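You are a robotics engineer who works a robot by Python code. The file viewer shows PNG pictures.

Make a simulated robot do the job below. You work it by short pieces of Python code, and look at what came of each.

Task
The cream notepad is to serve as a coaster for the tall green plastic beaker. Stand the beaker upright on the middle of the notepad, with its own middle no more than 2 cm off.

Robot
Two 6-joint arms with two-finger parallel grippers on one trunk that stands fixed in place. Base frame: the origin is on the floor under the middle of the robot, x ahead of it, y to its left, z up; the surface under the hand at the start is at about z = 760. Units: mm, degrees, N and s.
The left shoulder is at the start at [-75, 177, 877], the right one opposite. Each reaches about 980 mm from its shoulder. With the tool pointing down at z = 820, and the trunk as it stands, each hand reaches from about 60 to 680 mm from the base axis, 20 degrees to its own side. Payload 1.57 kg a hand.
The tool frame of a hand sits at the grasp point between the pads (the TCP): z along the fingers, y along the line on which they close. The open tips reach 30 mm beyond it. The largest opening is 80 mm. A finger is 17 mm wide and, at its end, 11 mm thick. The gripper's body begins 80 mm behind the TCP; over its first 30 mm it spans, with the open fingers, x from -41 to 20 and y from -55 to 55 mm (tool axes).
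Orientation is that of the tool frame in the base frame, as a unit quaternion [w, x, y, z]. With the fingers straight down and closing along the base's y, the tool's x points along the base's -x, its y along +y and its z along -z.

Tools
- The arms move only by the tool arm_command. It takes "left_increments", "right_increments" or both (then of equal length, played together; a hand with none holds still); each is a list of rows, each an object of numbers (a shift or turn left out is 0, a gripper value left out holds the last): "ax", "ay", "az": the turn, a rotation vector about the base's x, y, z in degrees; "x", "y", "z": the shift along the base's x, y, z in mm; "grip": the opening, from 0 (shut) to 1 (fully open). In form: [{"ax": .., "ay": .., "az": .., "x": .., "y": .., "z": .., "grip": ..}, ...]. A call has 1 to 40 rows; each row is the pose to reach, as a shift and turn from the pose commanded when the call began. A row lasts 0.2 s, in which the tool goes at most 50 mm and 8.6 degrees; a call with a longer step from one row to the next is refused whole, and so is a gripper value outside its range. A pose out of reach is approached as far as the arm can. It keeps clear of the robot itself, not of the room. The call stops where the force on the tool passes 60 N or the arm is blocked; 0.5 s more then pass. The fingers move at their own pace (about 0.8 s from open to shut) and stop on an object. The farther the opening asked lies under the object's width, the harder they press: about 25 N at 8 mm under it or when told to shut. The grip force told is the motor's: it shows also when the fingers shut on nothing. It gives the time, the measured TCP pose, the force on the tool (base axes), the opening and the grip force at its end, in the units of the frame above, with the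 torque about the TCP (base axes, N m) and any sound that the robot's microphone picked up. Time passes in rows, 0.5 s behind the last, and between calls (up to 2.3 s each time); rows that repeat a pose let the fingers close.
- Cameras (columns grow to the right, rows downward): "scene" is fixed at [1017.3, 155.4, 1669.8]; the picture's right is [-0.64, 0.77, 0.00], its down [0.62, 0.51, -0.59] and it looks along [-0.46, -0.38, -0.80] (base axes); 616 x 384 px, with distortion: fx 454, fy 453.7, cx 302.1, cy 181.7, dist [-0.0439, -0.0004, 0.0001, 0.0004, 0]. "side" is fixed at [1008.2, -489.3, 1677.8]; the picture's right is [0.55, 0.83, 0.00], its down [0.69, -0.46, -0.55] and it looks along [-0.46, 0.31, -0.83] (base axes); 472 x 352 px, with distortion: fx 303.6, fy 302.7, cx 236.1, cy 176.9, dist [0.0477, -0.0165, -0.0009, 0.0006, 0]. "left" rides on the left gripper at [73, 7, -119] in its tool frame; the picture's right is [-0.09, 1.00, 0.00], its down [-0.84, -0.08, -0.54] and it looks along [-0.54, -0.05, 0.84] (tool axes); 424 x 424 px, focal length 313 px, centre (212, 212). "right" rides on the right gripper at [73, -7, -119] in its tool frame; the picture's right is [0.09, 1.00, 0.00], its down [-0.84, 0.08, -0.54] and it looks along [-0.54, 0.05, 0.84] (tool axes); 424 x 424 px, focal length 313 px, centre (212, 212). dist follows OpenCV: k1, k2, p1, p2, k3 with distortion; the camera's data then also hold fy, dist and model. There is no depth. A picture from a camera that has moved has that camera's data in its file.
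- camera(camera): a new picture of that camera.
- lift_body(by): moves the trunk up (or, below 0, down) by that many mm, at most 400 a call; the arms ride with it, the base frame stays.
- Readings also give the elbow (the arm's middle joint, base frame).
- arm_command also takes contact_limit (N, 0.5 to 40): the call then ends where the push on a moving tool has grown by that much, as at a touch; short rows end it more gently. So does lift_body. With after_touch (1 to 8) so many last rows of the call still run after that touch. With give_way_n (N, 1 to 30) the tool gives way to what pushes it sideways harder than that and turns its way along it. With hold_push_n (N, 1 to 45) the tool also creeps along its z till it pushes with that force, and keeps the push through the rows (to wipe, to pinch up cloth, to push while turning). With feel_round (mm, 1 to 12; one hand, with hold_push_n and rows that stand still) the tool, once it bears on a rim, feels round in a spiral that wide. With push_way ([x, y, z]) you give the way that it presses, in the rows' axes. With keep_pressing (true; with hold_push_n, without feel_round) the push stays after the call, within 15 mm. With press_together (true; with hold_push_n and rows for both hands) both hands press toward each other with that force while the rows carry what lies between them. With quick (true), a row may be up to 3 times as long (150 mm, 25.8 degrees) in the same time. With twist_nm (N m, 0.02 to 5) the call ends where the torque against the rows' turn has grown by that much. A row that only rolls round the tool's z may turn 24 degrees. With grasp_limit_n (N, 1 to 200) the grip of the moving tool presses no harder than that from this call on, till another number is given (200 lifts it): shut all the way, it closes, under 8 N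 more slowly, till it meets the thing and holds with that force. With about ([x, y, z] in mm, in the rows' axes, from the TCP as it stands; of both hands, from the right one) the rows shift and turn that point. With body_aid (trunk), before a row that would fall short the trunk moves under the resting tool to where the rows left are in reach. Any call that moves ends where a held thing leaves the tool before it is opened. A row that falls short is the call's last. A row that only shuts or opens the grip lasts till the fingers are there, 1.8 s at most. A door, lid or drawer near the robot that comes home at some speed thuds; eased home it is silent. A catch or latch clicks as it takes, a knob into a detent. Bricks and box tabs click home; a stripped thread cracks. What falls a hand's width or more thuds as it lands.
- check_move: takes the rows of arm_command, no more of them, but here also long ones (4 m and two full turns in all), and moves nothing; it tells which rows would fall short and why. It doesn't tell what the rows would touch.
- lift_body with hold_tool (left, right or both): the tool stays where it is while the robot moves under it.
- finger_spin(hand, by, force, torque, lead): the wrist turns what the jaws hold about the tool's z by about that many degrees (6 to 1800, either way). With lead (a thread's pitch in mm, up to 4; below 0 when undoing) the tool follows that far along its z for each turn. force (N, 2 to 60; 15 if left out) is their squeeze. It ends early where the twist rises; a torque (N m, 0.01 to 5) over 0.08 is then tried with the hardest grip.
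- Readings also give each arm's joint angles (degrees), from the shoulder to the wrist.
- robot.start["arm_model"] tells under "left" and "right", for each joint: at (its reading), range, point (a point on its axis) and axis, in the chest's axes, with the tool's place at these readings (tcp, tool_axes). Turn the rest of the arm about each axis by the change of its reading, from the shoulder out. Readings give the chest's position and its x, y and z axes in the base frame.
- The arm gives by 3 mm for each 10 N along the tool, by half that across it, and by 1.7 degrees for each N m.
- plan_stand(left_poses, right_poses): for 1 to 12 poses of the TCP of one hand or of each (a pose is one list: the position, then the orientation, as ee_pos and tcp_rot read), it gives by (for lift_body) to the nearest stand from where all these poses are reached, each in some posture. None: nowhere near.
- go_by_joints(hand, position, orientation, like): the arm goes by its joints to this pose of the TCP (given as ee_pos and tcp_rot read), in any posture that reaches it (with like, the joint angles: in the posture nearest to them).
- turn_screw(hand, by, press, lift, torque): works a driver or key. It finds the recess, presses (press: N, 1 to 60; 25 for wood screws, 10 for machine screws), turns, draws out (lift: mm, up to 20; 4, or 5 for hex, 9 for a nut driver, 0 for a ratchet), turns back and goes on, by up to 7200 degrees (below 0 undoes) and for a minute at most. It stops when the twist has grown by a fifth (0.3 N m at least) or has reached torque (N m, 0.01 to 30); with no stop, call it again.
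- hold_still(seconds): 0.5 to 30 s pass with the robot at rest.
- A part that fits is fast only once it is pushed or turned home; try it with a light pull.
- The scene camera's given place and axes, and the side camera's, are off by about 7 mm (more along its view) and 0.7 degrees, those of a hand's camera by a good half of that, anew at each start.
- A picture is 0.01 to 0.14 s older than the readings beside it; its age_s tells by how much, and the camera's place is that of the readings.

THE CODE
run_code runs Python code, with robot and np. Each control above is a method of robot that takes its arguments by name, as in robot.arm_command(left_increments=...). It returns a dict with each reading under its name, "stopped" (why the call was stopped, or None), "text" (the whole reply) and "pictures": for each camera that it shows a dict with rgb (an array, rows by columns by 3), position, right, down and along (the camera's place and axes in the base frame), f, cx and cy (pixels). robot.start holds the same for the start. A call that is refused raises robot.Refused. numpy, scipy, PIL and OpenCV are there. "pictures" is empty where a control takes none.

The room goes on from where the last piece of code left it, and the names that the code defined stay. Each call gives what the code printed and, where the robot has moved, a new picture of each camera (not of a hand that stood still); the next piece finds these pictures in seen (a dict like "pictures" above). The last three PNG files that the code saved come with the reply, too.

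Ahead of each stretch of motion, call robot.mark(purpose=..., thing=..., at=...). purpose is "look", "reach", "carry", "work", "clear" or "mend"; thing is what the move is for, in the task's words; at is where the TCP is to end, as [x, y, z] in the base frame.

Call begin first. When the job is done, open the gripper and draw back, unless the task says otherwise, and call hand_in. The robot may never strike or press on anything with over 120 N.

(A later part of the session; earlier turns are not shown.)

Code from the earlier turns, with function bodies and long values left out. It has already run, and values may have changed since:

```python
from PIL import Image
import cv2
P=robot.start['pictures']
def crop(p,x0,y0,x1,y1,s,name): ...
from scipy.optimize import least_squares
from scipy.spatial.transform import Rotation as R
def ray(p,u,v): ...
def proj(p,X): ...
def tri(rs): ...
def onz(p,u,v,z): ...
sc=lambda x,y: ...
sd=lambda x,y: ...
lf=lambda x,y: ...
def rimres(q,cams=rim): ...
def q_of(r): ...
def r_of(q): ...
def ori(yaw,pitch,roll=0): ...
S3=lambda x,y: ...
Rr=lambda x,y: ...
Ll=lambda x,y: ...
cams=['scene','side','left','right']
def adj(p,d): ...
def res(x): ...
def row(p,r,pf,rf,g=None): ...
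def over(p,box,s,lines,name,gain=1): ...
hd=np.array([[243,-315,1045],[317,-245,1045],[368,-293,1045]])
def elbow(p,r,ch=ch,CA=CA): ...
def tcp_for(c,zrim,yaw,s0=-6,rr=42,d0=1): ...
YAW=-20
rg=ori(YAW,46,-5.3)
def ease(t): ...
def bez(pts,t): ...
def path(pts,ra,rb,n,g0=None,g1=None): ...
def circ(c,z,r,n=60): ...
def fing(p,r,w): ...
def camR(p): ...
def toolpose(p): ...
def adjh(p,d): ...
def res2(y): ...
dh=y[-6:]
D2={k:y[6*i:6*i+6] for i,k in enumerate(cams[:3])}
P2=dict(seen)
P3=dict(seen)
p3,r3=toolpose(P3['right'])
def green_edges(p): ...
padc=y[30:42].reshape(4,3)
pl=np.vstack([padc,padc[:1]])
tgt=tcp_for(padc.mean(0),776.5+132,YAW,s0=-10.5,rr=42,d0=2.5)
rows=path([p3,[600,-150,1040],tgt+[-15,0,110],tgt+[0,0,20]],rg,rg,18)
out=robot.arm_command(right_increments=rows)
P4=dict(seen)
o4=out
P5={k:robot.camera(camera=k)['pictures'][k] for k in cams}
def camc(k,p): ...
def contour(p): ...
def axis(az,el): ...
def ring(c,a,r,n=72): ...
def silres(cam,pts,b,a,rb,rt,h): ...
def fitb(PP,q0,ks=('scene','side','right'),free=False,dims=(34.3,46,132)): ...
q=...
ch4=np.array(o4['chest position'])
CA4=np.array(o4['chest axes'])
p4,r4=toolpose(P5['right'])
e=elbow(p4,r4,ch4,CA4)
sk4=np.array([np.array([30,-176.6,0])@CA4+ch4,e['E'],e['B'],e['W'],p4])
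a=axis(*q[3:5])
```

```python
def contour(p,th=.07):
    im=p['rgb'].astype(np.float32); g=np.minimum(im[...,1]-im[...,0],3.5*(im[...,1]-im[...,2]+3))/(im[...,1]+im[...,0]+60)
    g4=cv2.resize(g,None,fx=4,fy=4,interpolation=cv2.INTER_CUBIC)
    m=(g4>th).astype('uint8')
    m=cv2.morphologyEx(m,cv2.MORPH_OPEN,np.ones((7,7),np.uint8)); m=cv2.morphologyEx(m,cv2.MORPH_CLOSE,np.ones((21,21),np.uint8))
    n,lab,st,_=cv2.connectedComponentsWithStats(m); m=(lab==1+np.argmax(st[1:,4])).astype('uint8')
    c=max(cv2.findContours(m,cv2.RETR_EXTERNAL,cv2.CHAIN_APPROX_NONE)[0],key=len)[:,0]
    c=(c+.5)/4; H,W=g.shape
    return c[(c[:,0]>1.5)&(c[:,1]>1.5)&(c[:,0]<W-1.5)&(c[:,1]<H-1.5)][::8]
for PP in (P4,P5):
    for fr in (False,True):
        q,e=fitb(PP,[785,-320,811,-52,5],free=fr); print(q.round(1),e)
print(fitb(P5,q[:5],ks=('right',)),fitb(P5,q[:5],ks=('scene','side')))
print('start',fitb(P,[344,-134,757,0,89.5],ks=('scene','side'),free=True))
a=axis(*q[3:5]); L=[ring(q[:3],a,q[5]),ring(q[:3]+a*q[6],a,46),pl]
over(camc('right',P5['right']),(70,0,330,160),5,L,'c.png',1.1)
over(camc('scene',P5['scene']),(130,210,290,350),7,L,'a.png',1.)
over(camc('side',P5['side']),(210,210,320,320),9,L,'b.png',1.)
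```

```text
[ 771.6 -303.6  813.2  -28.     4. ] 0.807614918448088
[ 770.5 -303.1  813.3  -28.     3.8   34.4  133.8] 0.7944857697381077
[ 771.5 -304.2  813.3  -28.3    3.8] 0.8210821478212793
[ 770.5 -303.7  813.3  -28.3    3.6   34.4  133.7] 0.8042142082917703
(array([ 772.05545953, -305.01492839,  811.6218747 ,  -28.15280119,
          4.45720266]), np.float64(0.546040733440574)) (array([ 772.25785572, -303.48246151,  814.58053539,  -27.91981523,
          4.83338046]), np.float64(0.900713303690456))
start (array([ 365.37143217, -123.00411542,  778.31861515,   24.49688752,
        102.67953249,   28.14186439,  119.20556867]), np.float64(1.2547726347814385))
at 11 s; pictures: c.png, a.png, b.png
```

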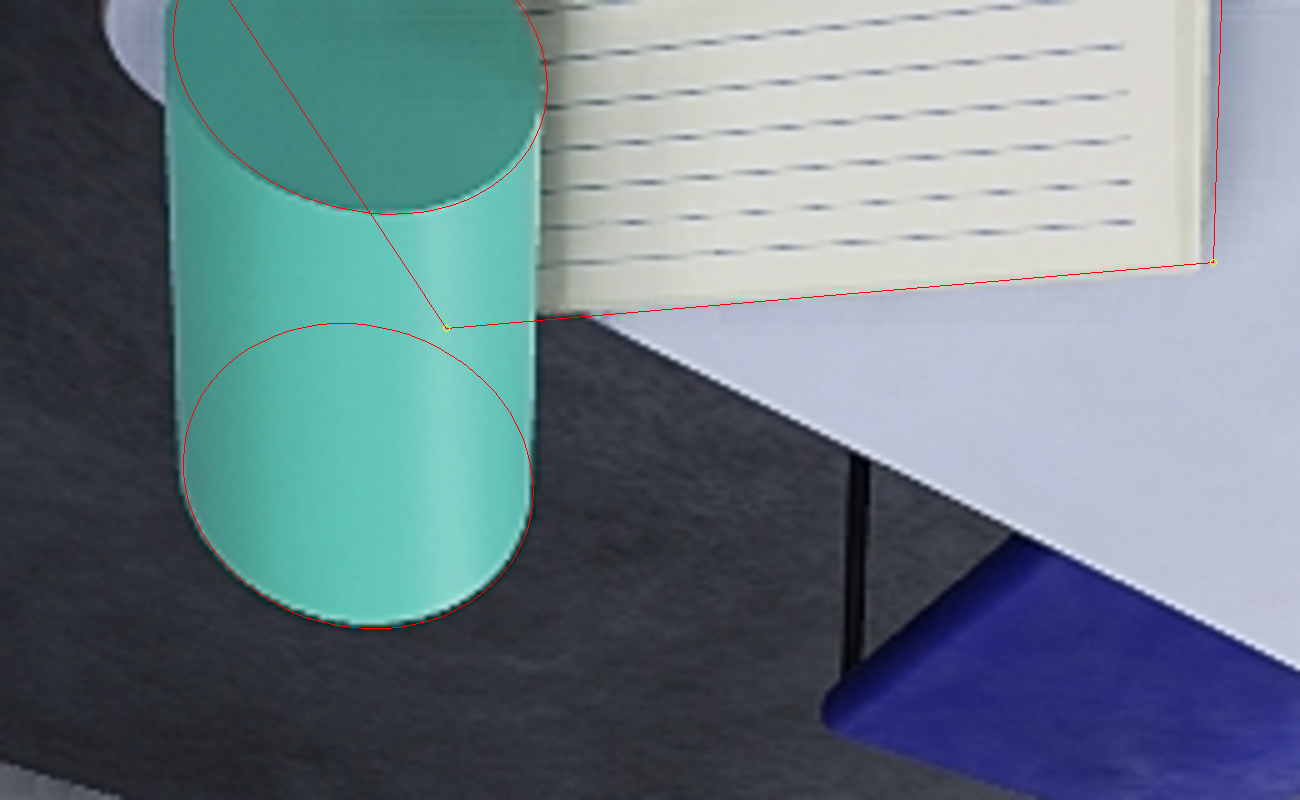

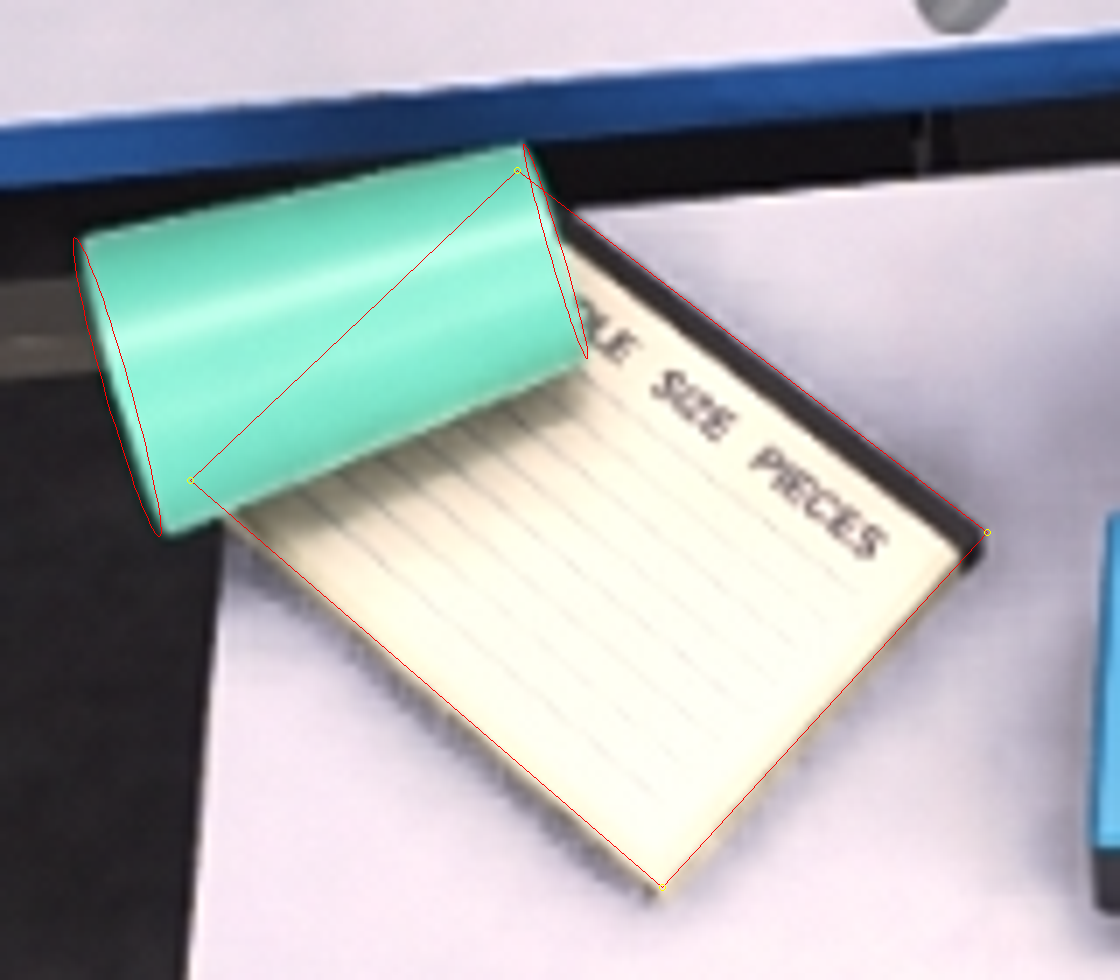

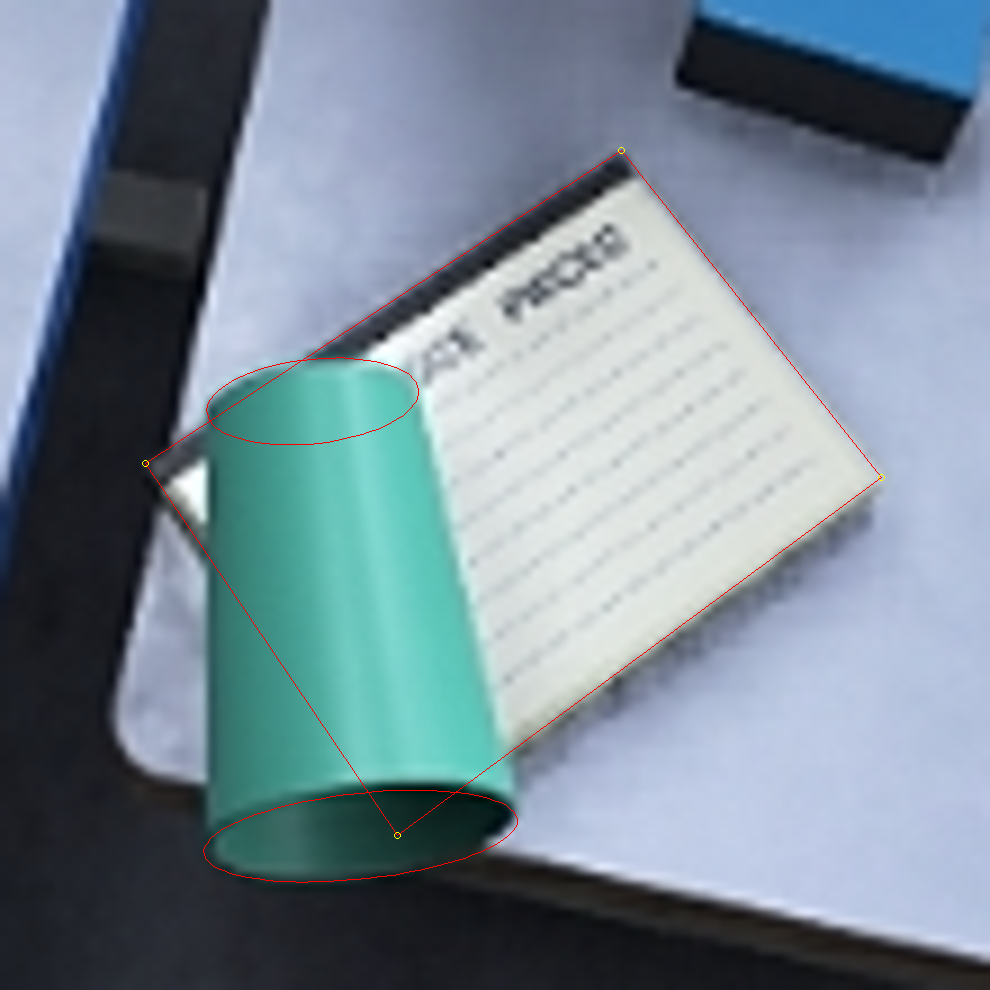

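```python
for PP in (P4,P5,{'right':robot.camera(camera='right')['pictures']['right']}):
    c=contour(PP['right']); print(c.min(0),c.max(0),PP['right']['position'],PP['right']['age_s'])
for PP in (P2,P3):
    c=contour(PP['right']); print(c.min(0),c.max(0))
b0=np.array([771.8,-304.6,812.]); a0=axis(-28.2,4.8)
for p_ in (35,40,45,50):
    r=ori(-28.2,p_); g=b0+a0*22-r.apply([0,0,8]); print(p_,g.round(),elbow(g,r,ch4,CA4),robot.check_move(right_increments=[row(g,r,p4,r4)])['text'])
# top view of the table plane and of the bundle's top
def topview(p,z,x0=250,x1=950,y0=-450,y1=350):
    X,Y=np.meshgrid(np.arange(x1,x0,-1),np.arange(y1,y0,-1),indexing='ij')
    uv=proj(p,np.stack([X.ravel(),Y.ravel(),np.full(X.size,z)],1)).reshape(*X.shape,2).astype(np.float32)-.5
    im=cv2.remap((255*(p['rgb']/255.)**.6).astype('uint8'),uv[...,0],uv[...,1],cv2.INTER_CUBIC)
    for xx in range(300,x1,100): cv2.line(im,(0,x1-xx),(y1-y0,x1-xx),(255,80,80),1); cv2.putText(im,str(xx),(2,x1-xx-3),0,.5,(255,255,0))
    for yy in range(-400,y1,100): cv2.line(im,(y1-yy,0),(y1-yy,x1-x0),(255,80,80),1); cv2.putText(im,str(yy),(y1-yy+2,14),0,.5,(255,0,0))
    return im
Image.fromarray(np.hstack([topview(camc('scene',P['scene']),758),topview(camc('side',P['side']),758)])).save('a.png')
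Image.fromarray(np.hstack([topview(camc('scene',P3['scene']),860),topview(camc('side',P3['side']),860)])).save('b.png')
```

```text
[104.625   1.625] [179.625 125.875] [ 559.8 -135.9 1042.9] 0.038
[104.125   1.625] [179.375 125.875] [ 559.5 -135.8 1043. ] 0.038
[103.875   1.625] [179.375 125.875] [ 559.5 -135.8 1043. ] 0.038
[11.375  1.625] [228.375 223.375]
[11.125  1.625] [233.875 223.125]
35 [ 787. -313.  820.] {'W': array([ 676., -253., 1001.]), 'E': array([ 288., -210., 1138.]), 'B': array([ 577., -242., 1011.]), 'L': 616, 'j2': 65, 'j4': 108} every row is in reach
40 [ 787. -313.  820.] {'W': array([ 662., -246.,  988.]), 'E': array([ 285., -206., 1148.]), 'B': array([ 563., -236.,  999.]), 'L': 602, 'j2': 64, 'j4': 112} every row is in reach
45 [ 786. -312.  819.] {'W': array([ 649., -239.,  975.]), 'E': array([ 283., -204., 1154.]), 'B': array([ 550., -230.,  985.]), 'L': 589, 'j2': 63, 'j4': 116} every row is in reach
50 [ 786. -312.  819.] {'W': array([ 637., -232.,  960.]), 'E': array([ 282., -201., 1156.]), 'B': array([ 538., -224.,  971.]), 'L': 578, 'j2': 62, 'j4': 120} every row is in reach
at 11 s; pictures: scene, side, a.png, b.png
```

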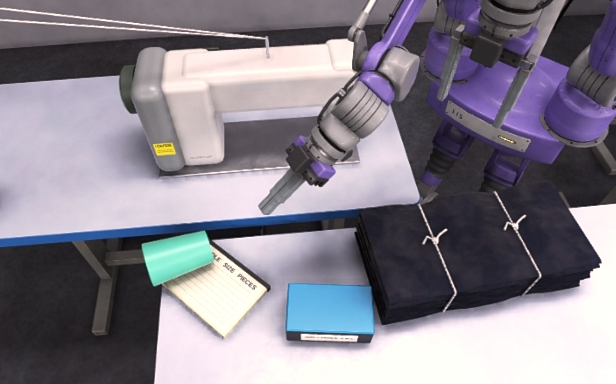

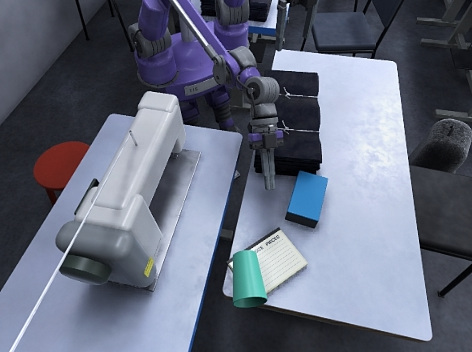

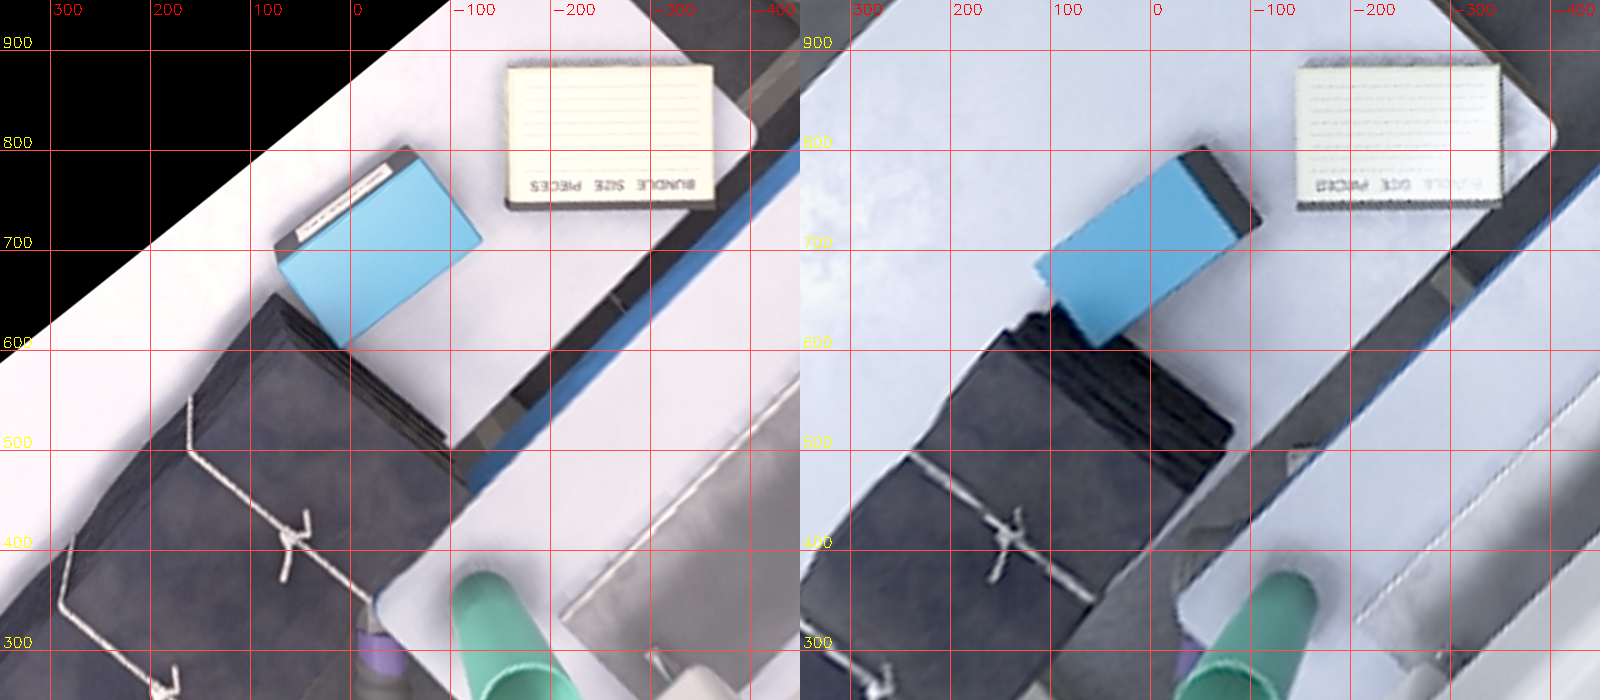

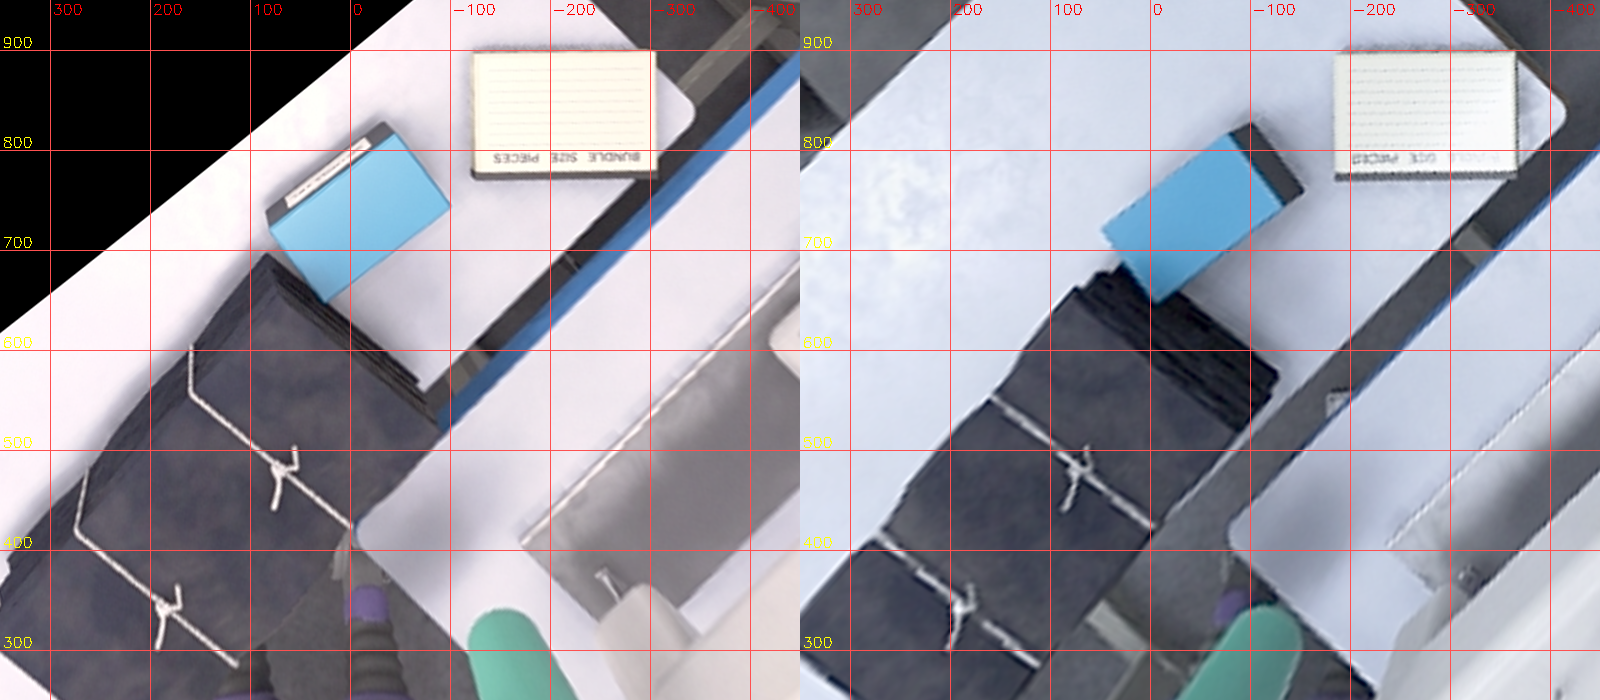

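```python
rA=ori(-28.2,40); gA=b0+a0*22-rA.apply([0,0,8]); preA=gA+np.array([0,0,50])-axis(-28.2,0)*22
rows=path([p4,preA+[-25,20,70],preA],r4,rA,9)
for i,w in enumerate(rows): w['grip']=min(1.0,(i+1)/5)
robot.mark(purpose="mend",thing="tall green plastic beaker",at=[float(v) for v in gA])
out=robot.arm_command(right_increments=rows); print(out['text'])
```

```text
time: 13.2
left_ee_pos: [476.2, 35.7, 1233.6]
left_tcp_rot: [0.0, 0.0, 1.0, -0.001]
left_contact_force: [0.2, 0.0, -0.2]
left_wrist_torque: [0.01, 0.03, 0.01]
left_width: 79.9
left_grip_force: 0.0
left_joint angles: [-16.9, 18.0, 0.0, 62.0, -1.7, 84.3, 17.0]
left_elbow: [100.0, 147.5, 1343.1]
right_ee_pos: [768.7, -303.7, 871.2]
right_tcp_rot: [0.333, 0.227, 0.911, -0.085]
right_contact_force: [-1.6, 0.6, 0.6]
right_wrist_torque: [-0.03, 0.0, 0.02]
right_width: 79.9
right_grip_force: 0.0
right_joint angles: [5.0, 55.2, 0.0, 111.4, -19.6, 48.1, 31.6]
right_elbow: [262.9, -205.2, 1196.1]
right joints allow a turn about the tool's z of: [140.0, -200.0]
trunk travel left (down, up): [-308.0, 20.0]
chest position: [-65.3, 1.1, 1031.2]
chest axes: [[0.9947, 0.0, -0.1033], [0.0, 1.0, 0.0], [0.1033, 0.0, 0.9947]]
at 13 s; pictures: scene, right, side
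```

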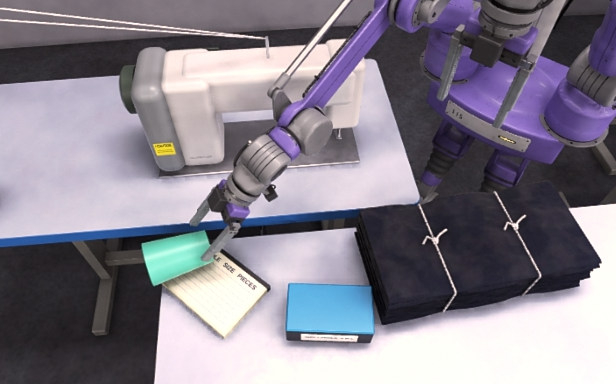

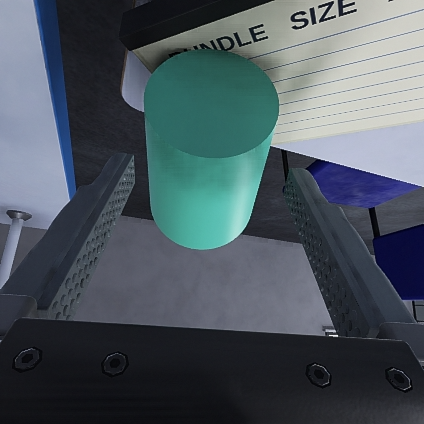

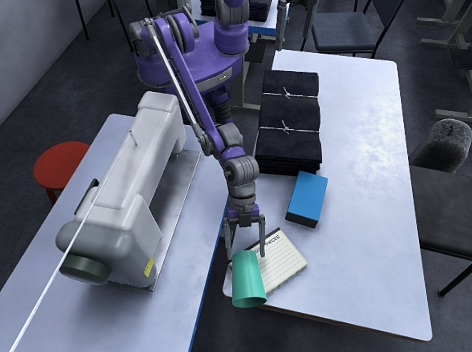

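```python
P6=dict(seen); p6,r6=toolpose(P6['right']); print(p6,preA,(r6*rA.inv()).as_rotvec(degrees=True))
for fr in (False,True):
    q,e=fitb(P6,[*b0,-28.2,4.8],ks=('right',),free=fr); print(q.round(1),e)
q,e=fitb(P6,[*b0,-28.2,4.8],ks=('right',))
a=axis(*q[3:5]); L=[ring(q[:3],a,34.3),ring(q[:3]+a*132,a,46),pl]+fing(p6,r6,80)
over(camc('right',P6['right']),(90,20,330,270),5,L,'c.png',1.2)
e=elbow(p6,r6,ch4,CA4); print(e)
sk4=np.array([np.array([30,-176.6,0])@CA4+ch4,e['E'],e['B'],e['W'],p6])
over(camc('scene',P6['scene']),(250,0,480,180),6,[sk4,hd],'a.png',1.3)
over(camc('side',P6['side']),(110,0,280,170),7,[sk4,hd],'b.png',1.5)
```

```text
[ 766.37665909 -302.88932159  870.62190003] [ 767.20007367 -302.13354114  869.9692681 ] [-0.31380274  0.10711708  0.177299  ]
[ 769.2 -307.4  810.8  -27.9    3.8] 0.8848923192339025
[ 772.5 -309.   807.9  -27.9    4.4   35.4  137. ] 0.7634362117523761
{'W': array([ 642., -236., 1039.]), 'E': array([ 263., -201., 1196.]), 'B': array([ 543., -227., 1049.]), 'L': 580, 'j2': 55, 'j4': 112}
at 13 s; pictures: c.png, a.png, b.png
```

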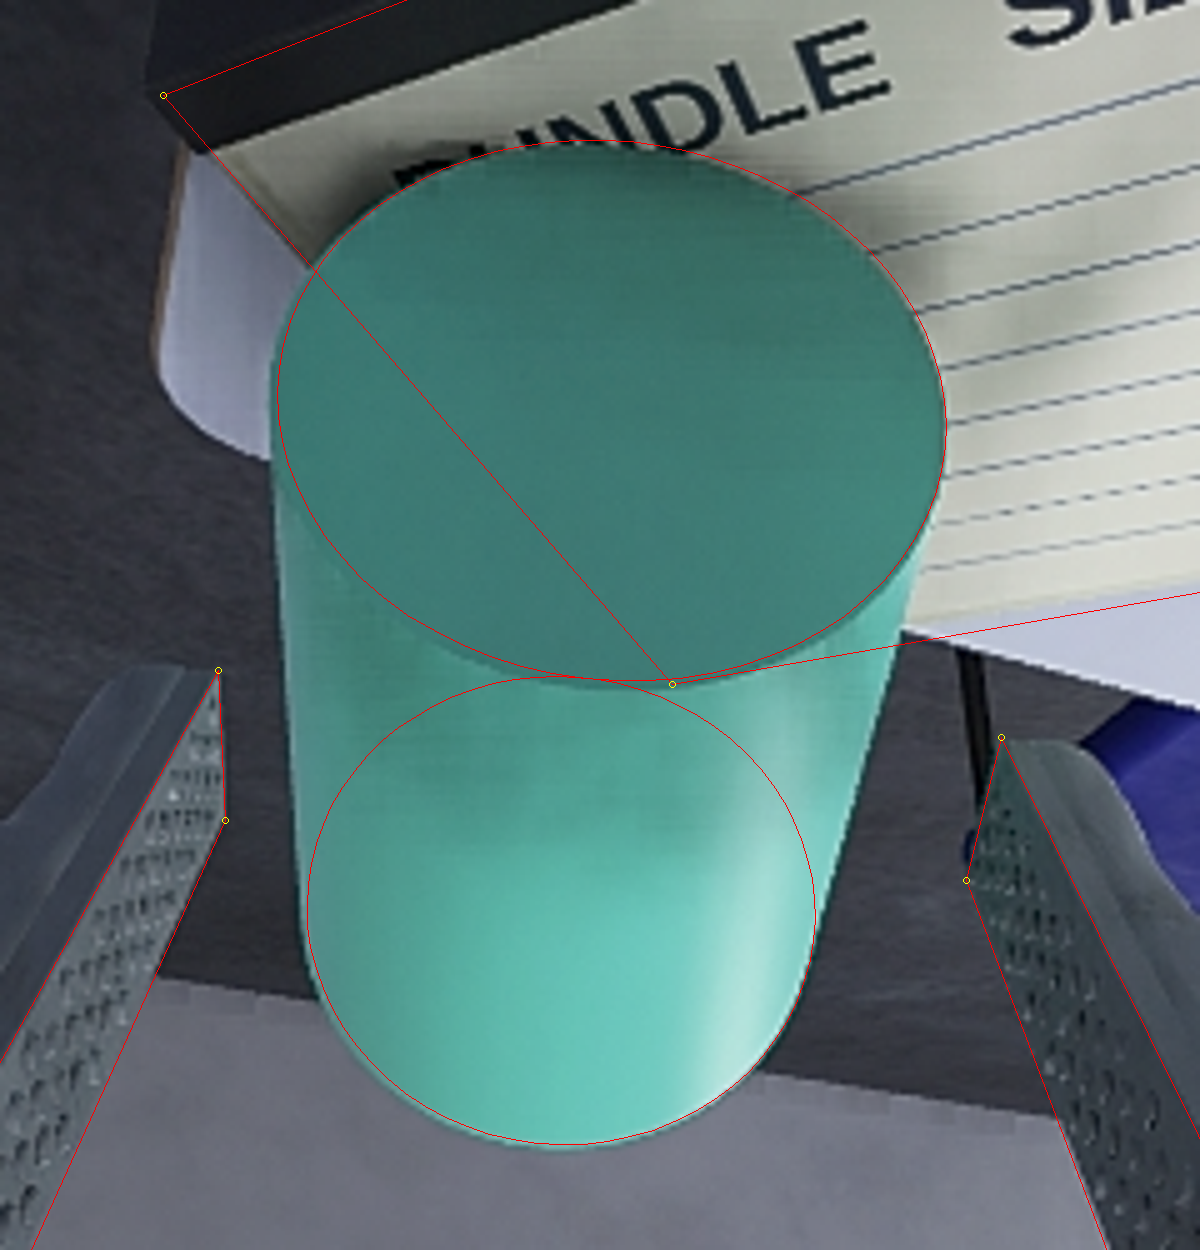

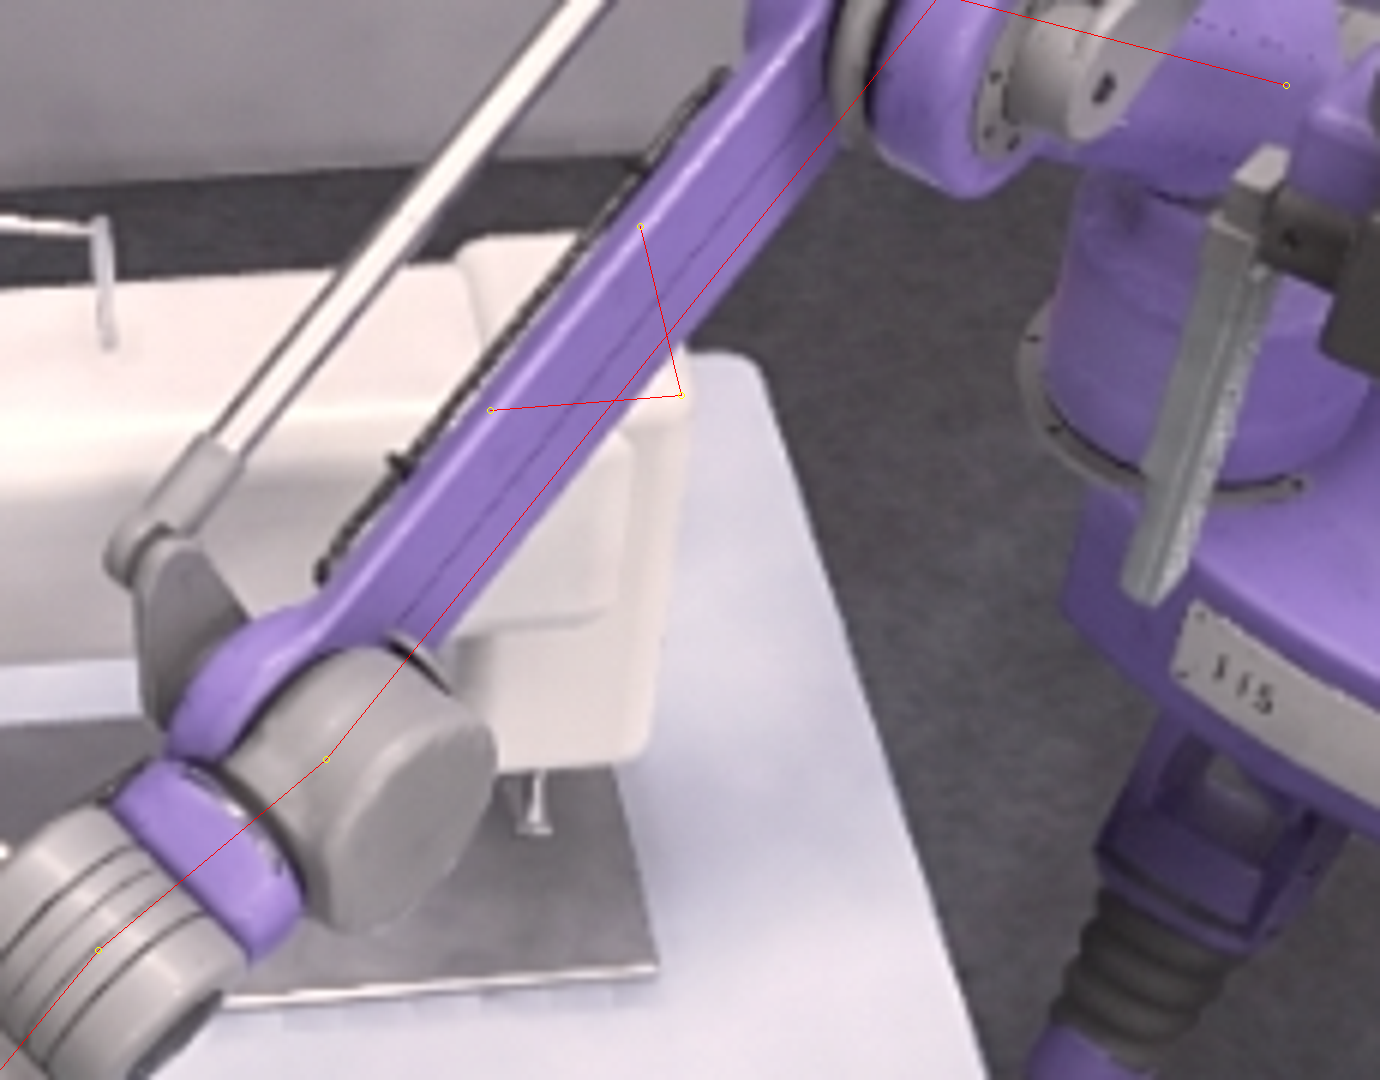

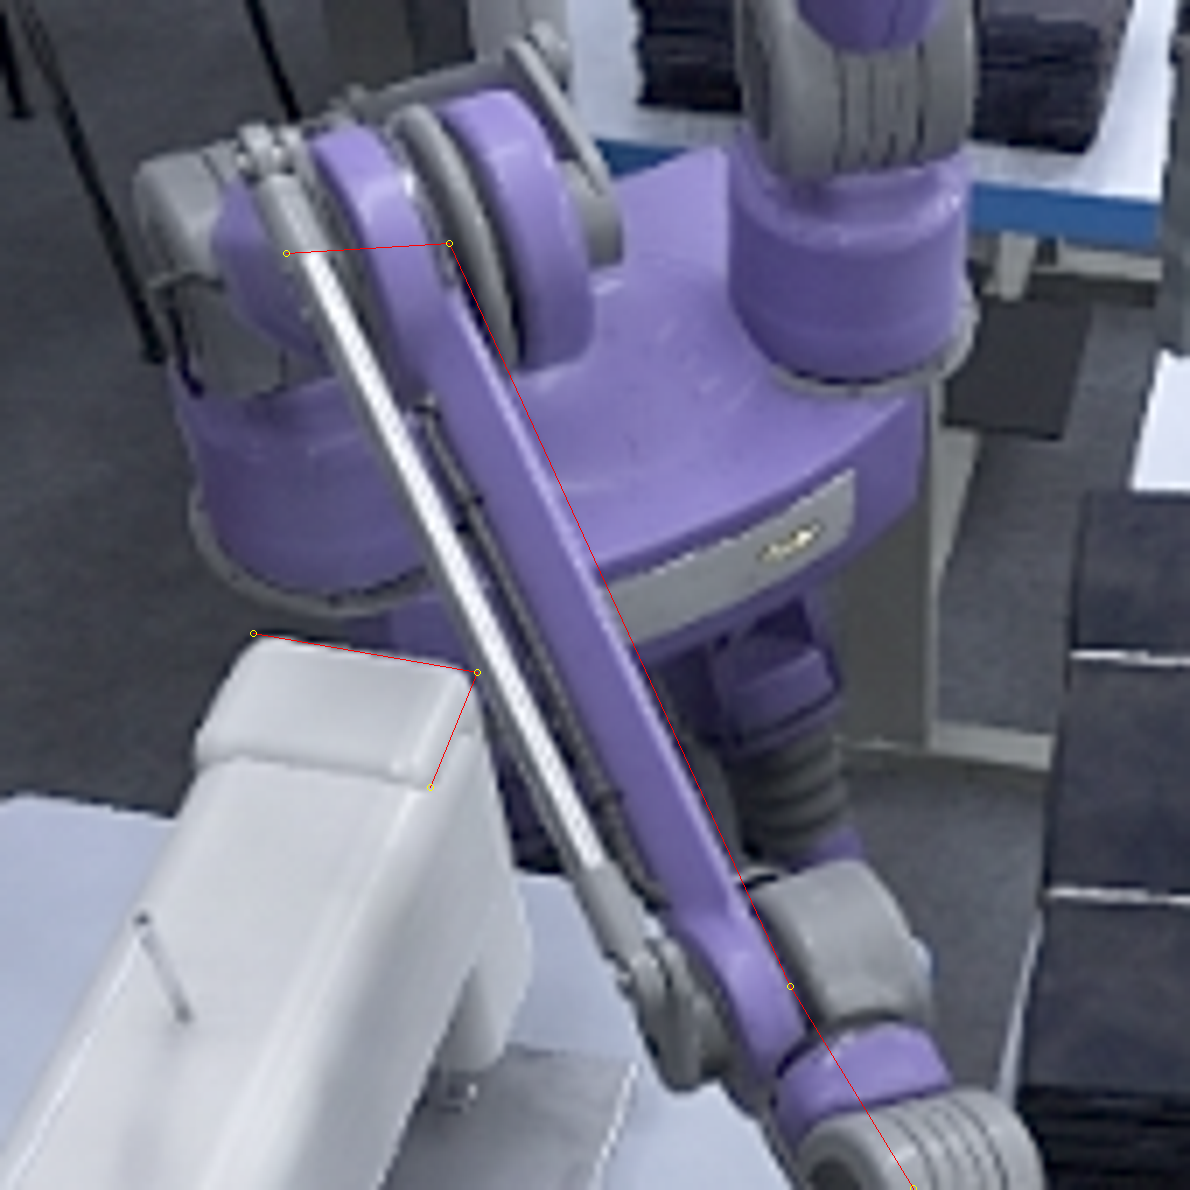

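```python
for k in('scene','side'):
    for PP in (P4,P5,P6):
        im=PP[k]['rgb'].astype(float); g=np.clip(np.minimum(im[...,1]-im[...,0],3.5*(im[...,1]-im[...,2]+3))/(im[...,1]+im[...,0]+60)/.1,0,1)
        x0,y0,x1,y1=(135,236,175,295) if k=='scene' else (225,275,275,298)
        w=g[y0:y1,x0:x1]; w=w*(w>.25); yy,xx=np.mgrid[y0:y1,x0:x1]; print(k,w.sum().round(1),(w*xx).sum()/w.sum(),(w*yy).sum()/w.sum())
cr=camc('right',P6['right'])
T=lambda L:[(90+u/5,20+v/5) for u,v in L]
bp=T([(270,390),(300,290),(400,190),(500,151),(600,141),(720,165),(830,222),(915,315),(945,420),(925,530),(850,620),(760,668),(620,688),(500,669),(400,620),(310,525)])
mp=T([(301,920),(320,1020),(390,1105),(480,1143),(570,1151),(680,1126),(770,1055),(815,950)])
def f(q):
    a=axis(*q[3:5]); out=[]
    for pts,c,r in((bp,q[:3],q[5]),(mp,q[:3]+a*q[6],46)):
        for u,v in pts:
            o,d=ray(cr,u,v); X=o+d*((c-o)@a)/(d@a); out.append((np.linalg.norm(X-c)-r)/.4)
    return out+[(q[6]-132.5)/2,(q[4]-np.degrees(np.arctan((46-q[5])/q[6])))/.7]
s=least_squares(f,[*q[:5],34.3,132]); qb=s.x; print(qb.round(2),np.std(s.fun))
```

```text
scene 1402.4 159.07006505824145 259.86698725741996
scene 1403.8 158.9736006194651 259.48946803679206
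scene 1409.8 158.87055709132548 259.1475229292456
side 708.0 249.46597343938993 286.29522216708773
side 711.1 249.01892471165323 286.3043140846923
side 720.7 248.38969796595214 286.3199076814867
[ 767.7  -306.91  812.48  -28.15    4.25   34.34  129.99] 0.9393224859364259
at 13 s; pictures: none, as the robot has not moved
```

```python
b1=np.array([768.3,-307.2,811.8])-0.6*axis(62,0); a1=axis(-28.2,4.5)
g1=b1+a1*22-rA.apply([0,0,8]); mv=g1-p6; print(mv)
rows=path([np.zeros(3),mv*[1,1,.35],mv],rA,rA,6)
rows.append(dict(rows[-1],grip=0.0))
robot.mark(purpose="mend",thing="tall green plastic beaker",at=[float(v) for v in g1])
out=robot.arm_command(right_increments=rows,grasp_limit_n=20); print(out['text'])
```

```text
[ 16.43863758 -12.77451782 -50.96744438]
time: 15.4
left_ee_pos: [476.3, 35.7, 1233.5]
left_tcp_rot: [0.0, 0.0, 1.0, -0.001]
left_contact_force: [-0.6, 0.2, -0.4]
left_wrist_torque: [0.0, -0.02, 0.02]
left_width: 79.9
left_grip_force: 0.0
left_joint angles: [-16.9, 18.0, 0.0, 62.0, -1.7, 84.3, 17.0]
left_elbow: [100.0, 147.5, 1343.1]
right_ee_pos: [785.6, -316.9, 818.6]
right_tcp_rot: [0.336, 0.227, 0.91, -0.083]
right_contact_force: [0.7, 0.2, 1.1]
right_wrist_torque: [0.04, 0.01, 0.02]
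right_width: 74.7
right_grip_force: 18.7
right_joint angles: [5.9, 63.6, 0.0, 112.9, -18.6, 47.5, 30.4]
right_elbow: [284.0, -206.4, 1149.3]
right joints allow a turn about the tool's z of: [140.0, -200.0]
trunk travel left (down, up): [-308.0, 20.0]
chest position: [-65.2, 1.1, 1031.2]
chest axes: [[0.9946, 0.0, -0.1034], [0.0, 1.0, 0.0], [0.1034, 0.0, 0.9946]]
at 15 s; pictures: scene, right, side
```

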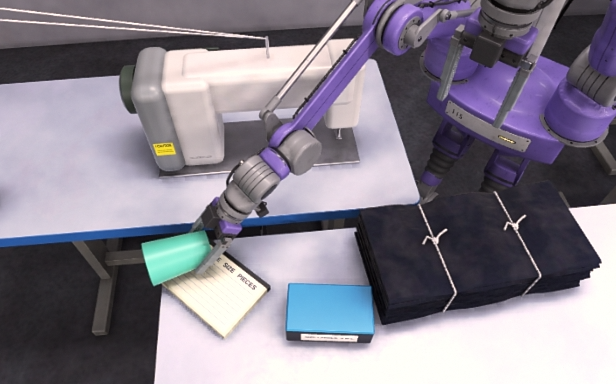

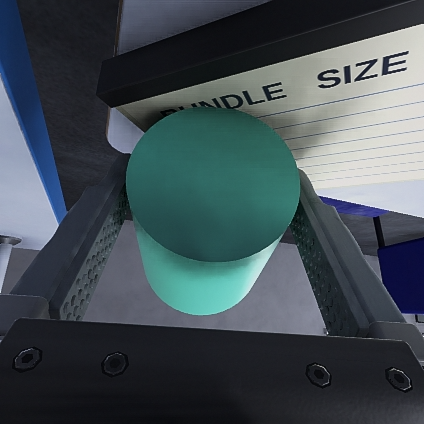

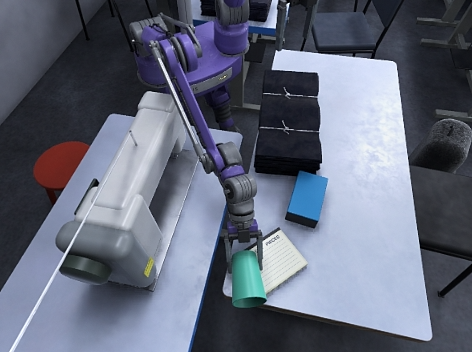

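```python
P7=dict(seen); p7,r7=toolpose(P7['right'])
rB=ori(-20,40); mv=np.array([-55,75,40.])
rows=path([np.zeros(3),[0,0,28],mv],rA,rB,8)
robot.mark(purpose="mend",thing="tall green plastic beaker",at=[float(v) for v in p7+mv])
out=robot.arm_command(right_increments=rows); print(out['text'])
```

```text
time: 17.4
left_ee_pos: [476.2, 35.7, 1233.5]
left_tcp_rot: [0.0, 0.0, 1.0, -0.001]
left_contact_force: [0.3, -0.3, -0.7]
left_wrist_torque: [0.0, 0.02, -0.01]
left_width: 79.9
left_grip_force: 0.0
left_joint angles: [-16.9, 18.0, 0.0, 62.0, -1.7, 84.3, 17.0]
left_elbow: [100.0, 147.5, 1343.1]
right_ee_pos: [730.2, -237.6, 858.7]
right_tcp_rot: [0.337, 0.163, 0.925, -0.059]
right_contact_force: [0.5, -0.2, -1.1]
right_wrist_torque: [0.0, -0.01, 0.04]
right_width: 74.7
right_grip_force: 18.2
right_joint angles: [1.2, 48.5, 0.0, 120.9, -16.4, 46.8, 26.1]
right_elbow: [242.8, -183.0, 1225.8]
right joints allow a turn about the tool's z of: [140.0, -190.0]
trunk travel left (down, up): [-308.0, 20.0]
chest position: [-65.3, 1.1, 1031.2]
chest axes: [[0.9946, 0.0, -0.1034], [0.0, 1.0, 0.0], [0.1034, 0.0, 0.9946]]
at 17 s; pictures: scene, right, side
```

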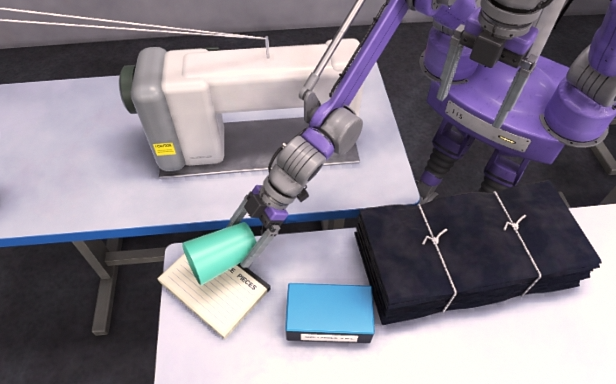

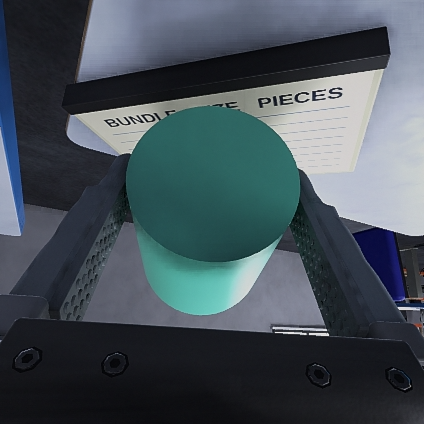

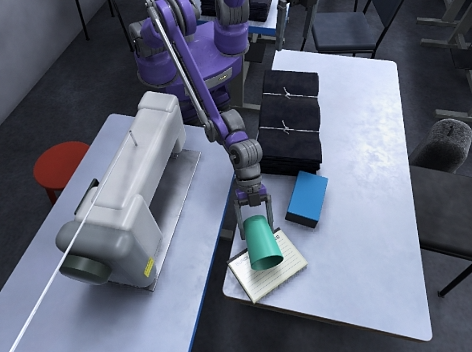

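```python
P8=dict(seen); p8,r8=toolpose(P8['right']); o8=out
def inhand(PP,b_t,a_t):
    p,r=toolpose(PP['right']); c=camc('right',PP['right'])
    ct=dict(c); ct['position']=r.inv().apply(c['position']-p)
    for k in('right','down','along'): ct[k]=r.inv().apply(c[k])
    pts=contour(PP['right']); q0=np.r_[b_t,0,0]
    A=lambda q:R.from_rotvec(np.radians(q[3])*np.array([0,1,0])+np.radians(q[4])*np.cross([0,1,0],a_t)).apply(a_t)
    s=least_squares(lambda e:silres(ct,pts,(q0+e-100)[:3],A(q0+e-100),34.3,46,131.5),np.full(5,100.),diff_step=1e-3,loss='cauchy'); q=q0+s.x-100
    return q[:3],A(q),np.std(s.fun)
for PP in(P7,P8):
    bt,at,e=inhand(PP,rA.inv().apply(b1-g1),rA.inv().apply(a1)); print(bt.round(1),at.round(3),e,'elev',np.degrees(np.arcsin(rA.apply(at)[2])),'cross',-bt[0]/at[0],(bt-at*bt[0]/at[0]).round(1))
def box(c0,u,lu,lv,z0,z1):
    u=np.array(u,float);u/=np.linalg.norm(u);v=np.array([-u[1],u[0]]); c=np.array(c0)+u*lu/2+v*lv/2
    def d(X):
        X=np.atleast_2d(X); q=np.abs(np.stack([(X[:,:2]-c)@u,(X[:,:2]-c)@v,X[:,2]-(z0+z1)/2],1))-[abs(lu)/2,abs(lv)/2,(z1-z0)/2]
        return np.linalg.norm(np.maximum(q,0),axis=1)+np.minimum(q.max(1),0)
    return d
OB={'machine':box((315,-242),(.712,-.702),520,-115,758,1052),'pin':box((420,-421),(1,0),10,-10,1000,1100),'bundle':box((525,-92),(.65,.76),220,460,758,864),'box':box((731,-114),(.79,.61),98,168,758,818)}
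LH={'lfing':box((465,-18),(1,0),24,106,1203,1320),'lbody':box((380,-25),(1,0),145,120,1310,1500)}
def spheres(p,r,ch=ch4,CA=CA4):
    e=elbow(p,r,ch,CA); E,B,W=e['E'],e['B'],e['W']; n=np.cross(CA[2],W-B); n/=np.linalg.norm(n); up=CA[2]
    S=[(E+n*k,58) for k in(-25,25)]+[(E-n*75+up*30,40),(E+n*65+up*30,40),(B+n*10,52),(B-n*30,45),(B-n*70,30),(B-n*78+up*60,20),((B+W)/2,46),(W,60)]
    for t in np.linspace(.1,.9,9): S+=[(E+(B-E)*t-n*28,27),(E+(B-E)*t-n*80+up*60,12)]
    S+=[(p+r.apply(x),rr) for x,rr in[((0,0,-160),46),((0,0,-130),44),((0,38,-98),24),((0,-38,-98),24),((-22,0,-98),25),((73,-7,-122),24)]]
    return np.array([s[0] for s in S]),np.array([s[1] for s in S]),e
def clear(p,r,obs=OB):
    X,rr,e=spheres(p,r); return {k:round(float((d(X)-rr).min())) for k,d in obs.items()},e
print('at pick',clear(g1,rA))
res_=[]
for surf,z,xs,ys in(('table',758,range(540,720,10),range(-260,-30,10)),('sew',757,range(280,560,10),range(-340,-40,10)),('bundle',860,range(440,620,10),range(-80,100,10))):
  for X in xs:
    for Y in ys:
      for yaw in range(-90,91,10):
        c=np.array([X,Y,z+36.]); a=axis(yaw,5); line=np.array([c+a*s for s in(-22,10,45,80,110)])
        if surf=='table': ins=((line[:,:2]-[700,-302])@[.712,.702]).min()
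        elif surf=='sew': ins=min(((line[:,:2]-[500,-175])@[-.712,-.702]).min(),((line[:,:2]-[335,-207])@[.702,.712]).min()-15,((line[:,:2]-[347,-26])@[.702,-.712]).min())
        else:
            u=(line[:,:2]-[522,-90])@[.65,.76]; v=(line[:,:2]-[522,-90])@[-.76,.65]; ins=min(u.min(),210-u.max(),v.min(),150-v.max())
        if ins<25: continue
        if surf!='bundle':
            RR=np.vstack([ring(line[0],a,34.3,12),ring(line[-1],a,46,12),ring(line[2],a,40,12)])
            if min(d(RR).min() for d in OB.values())<12: continue
        m=1e9;ml=1e9;Lm=0;j4=0
        for lam in(40,20,0,-15,-28):
            r=ori(yaw,lam); p=c-r.apply([0,0,10]); Xs,rr,e=spheres(p,r)
            m=min(m,min((d(Xs)-rr).min() for d in OB.values())); ml=min(ml,min((d(Xs)-rr).min() for d in LH.values())); Lm=max(Lm,e['L']); j4=max(j4,e['j4'])
        if Lm<648 and j4<163: res_.append((surf,round(m),round(ml),round(ins),X,Y,yaw,Lm,j4))
for surf in('table','sew','bundle'):
    for t in sorted([t for t in res_ if t[0]==surf],key=lambda t:-min(t[1],t[2],t[3]))[:10]: print(t)
```

```text
[17.6  0.1 -6. ] [-0.804  0.005  0.595] 19.919895365039682 elev 3.5120209918646235 cross 21.887207255270862 [0.  0.2 7. ]
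[17.2  0.2 -3.2] [-0.812  0.     0.583] 25.025410069458 elev 4.331039277709908 cross 21.212146880171602 [0.  0.2 9.2]
at pick ({'machine': 36, 'pin': 106, 'bundle': 142, 'box': 135}, {'W': array([ 658., -249.,  988.]), 'E': array([ 284., -208., 1152.]), 'B': array([ 559., -238.,  998.]), 'L': 598, 'j2': 63, 'j4': 113})
('table', 6, 129, 29, 670, -120, -90, 636, 110)
('table', 4, 126, 30, 670, -140, -80, 628, 113)
('table', 0, 118, 27, 630, -170, 90, 583, 118)
('table', -2, 127, 37, 670, -130, -80, 627, 113)
('table', -3, 122, 26, 600, -150, -20, 637, 146)
('table', -4, 122, 30, 600, -150, -30, 630, 144)
('table', -4, 121, 37, 610, -150, -30, 640, 143)
('table', -4, 131, 37, 680, -140, -80, 638, 111)
('table', -5, 122, 30, 610, -160, -30, 640, 143)
('table', -5, 118, 26, 660, -160, -70, 638, 122)
('sew', -5, 142, 29, 550, -270, -50, 579, 148)
('sew', -6, 149, 30, 520, -240, -50, 543, 152)
('sew', -6, 147, 30, 530, -250, -50, 555, 150)
('sew', -6, 144, 29, 540, -260, -50, 567, 149)
('sew', -7, 152, 30, 500, -220, -50, 519, 154)
('sew', -7, 151, 30, 510, -230, -50, 531, 153)
('sew', -8, 151, 30, 480, -200, -50, 495, 156)
('sew', -8, 152, 30, 490, -210, -50, 507, 155)
('sew', -9, 149, 30, 460, -180, -50, 472, 158)
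('sew', -9, 150, 30, 470, -190, -50, 484, 157)
('bundle', 27, 24, 25, 530, -30, 70, 557, 130)
('bundle', 30, 23, 36, 520, -10, 40, 586, 137)
('bundle', 24, 23, 38, 520, -10, 60, 568, 133)
('bundle', 37, 23, 35, 520, 0, 40, 589, 137)
('bundle', 28, 23, 33, 520, 0, 50, 582, 135)
('bundle', 59, 23, 30, 520, 10, 30, 597, 137)
('bundle', 45, 23, 27, 520, 10, 40, 593, 136)
('bundle', 25, 23, 35, 530, -20, 60, 573, 132)
('bundle', 32, 23, 32, 530, -20, 70, 561, 130)
('bundle', 31, 23, 28, 530, -10, 40, 595, 136)
at 17 s; pictures: none, as the robot has not moved
```

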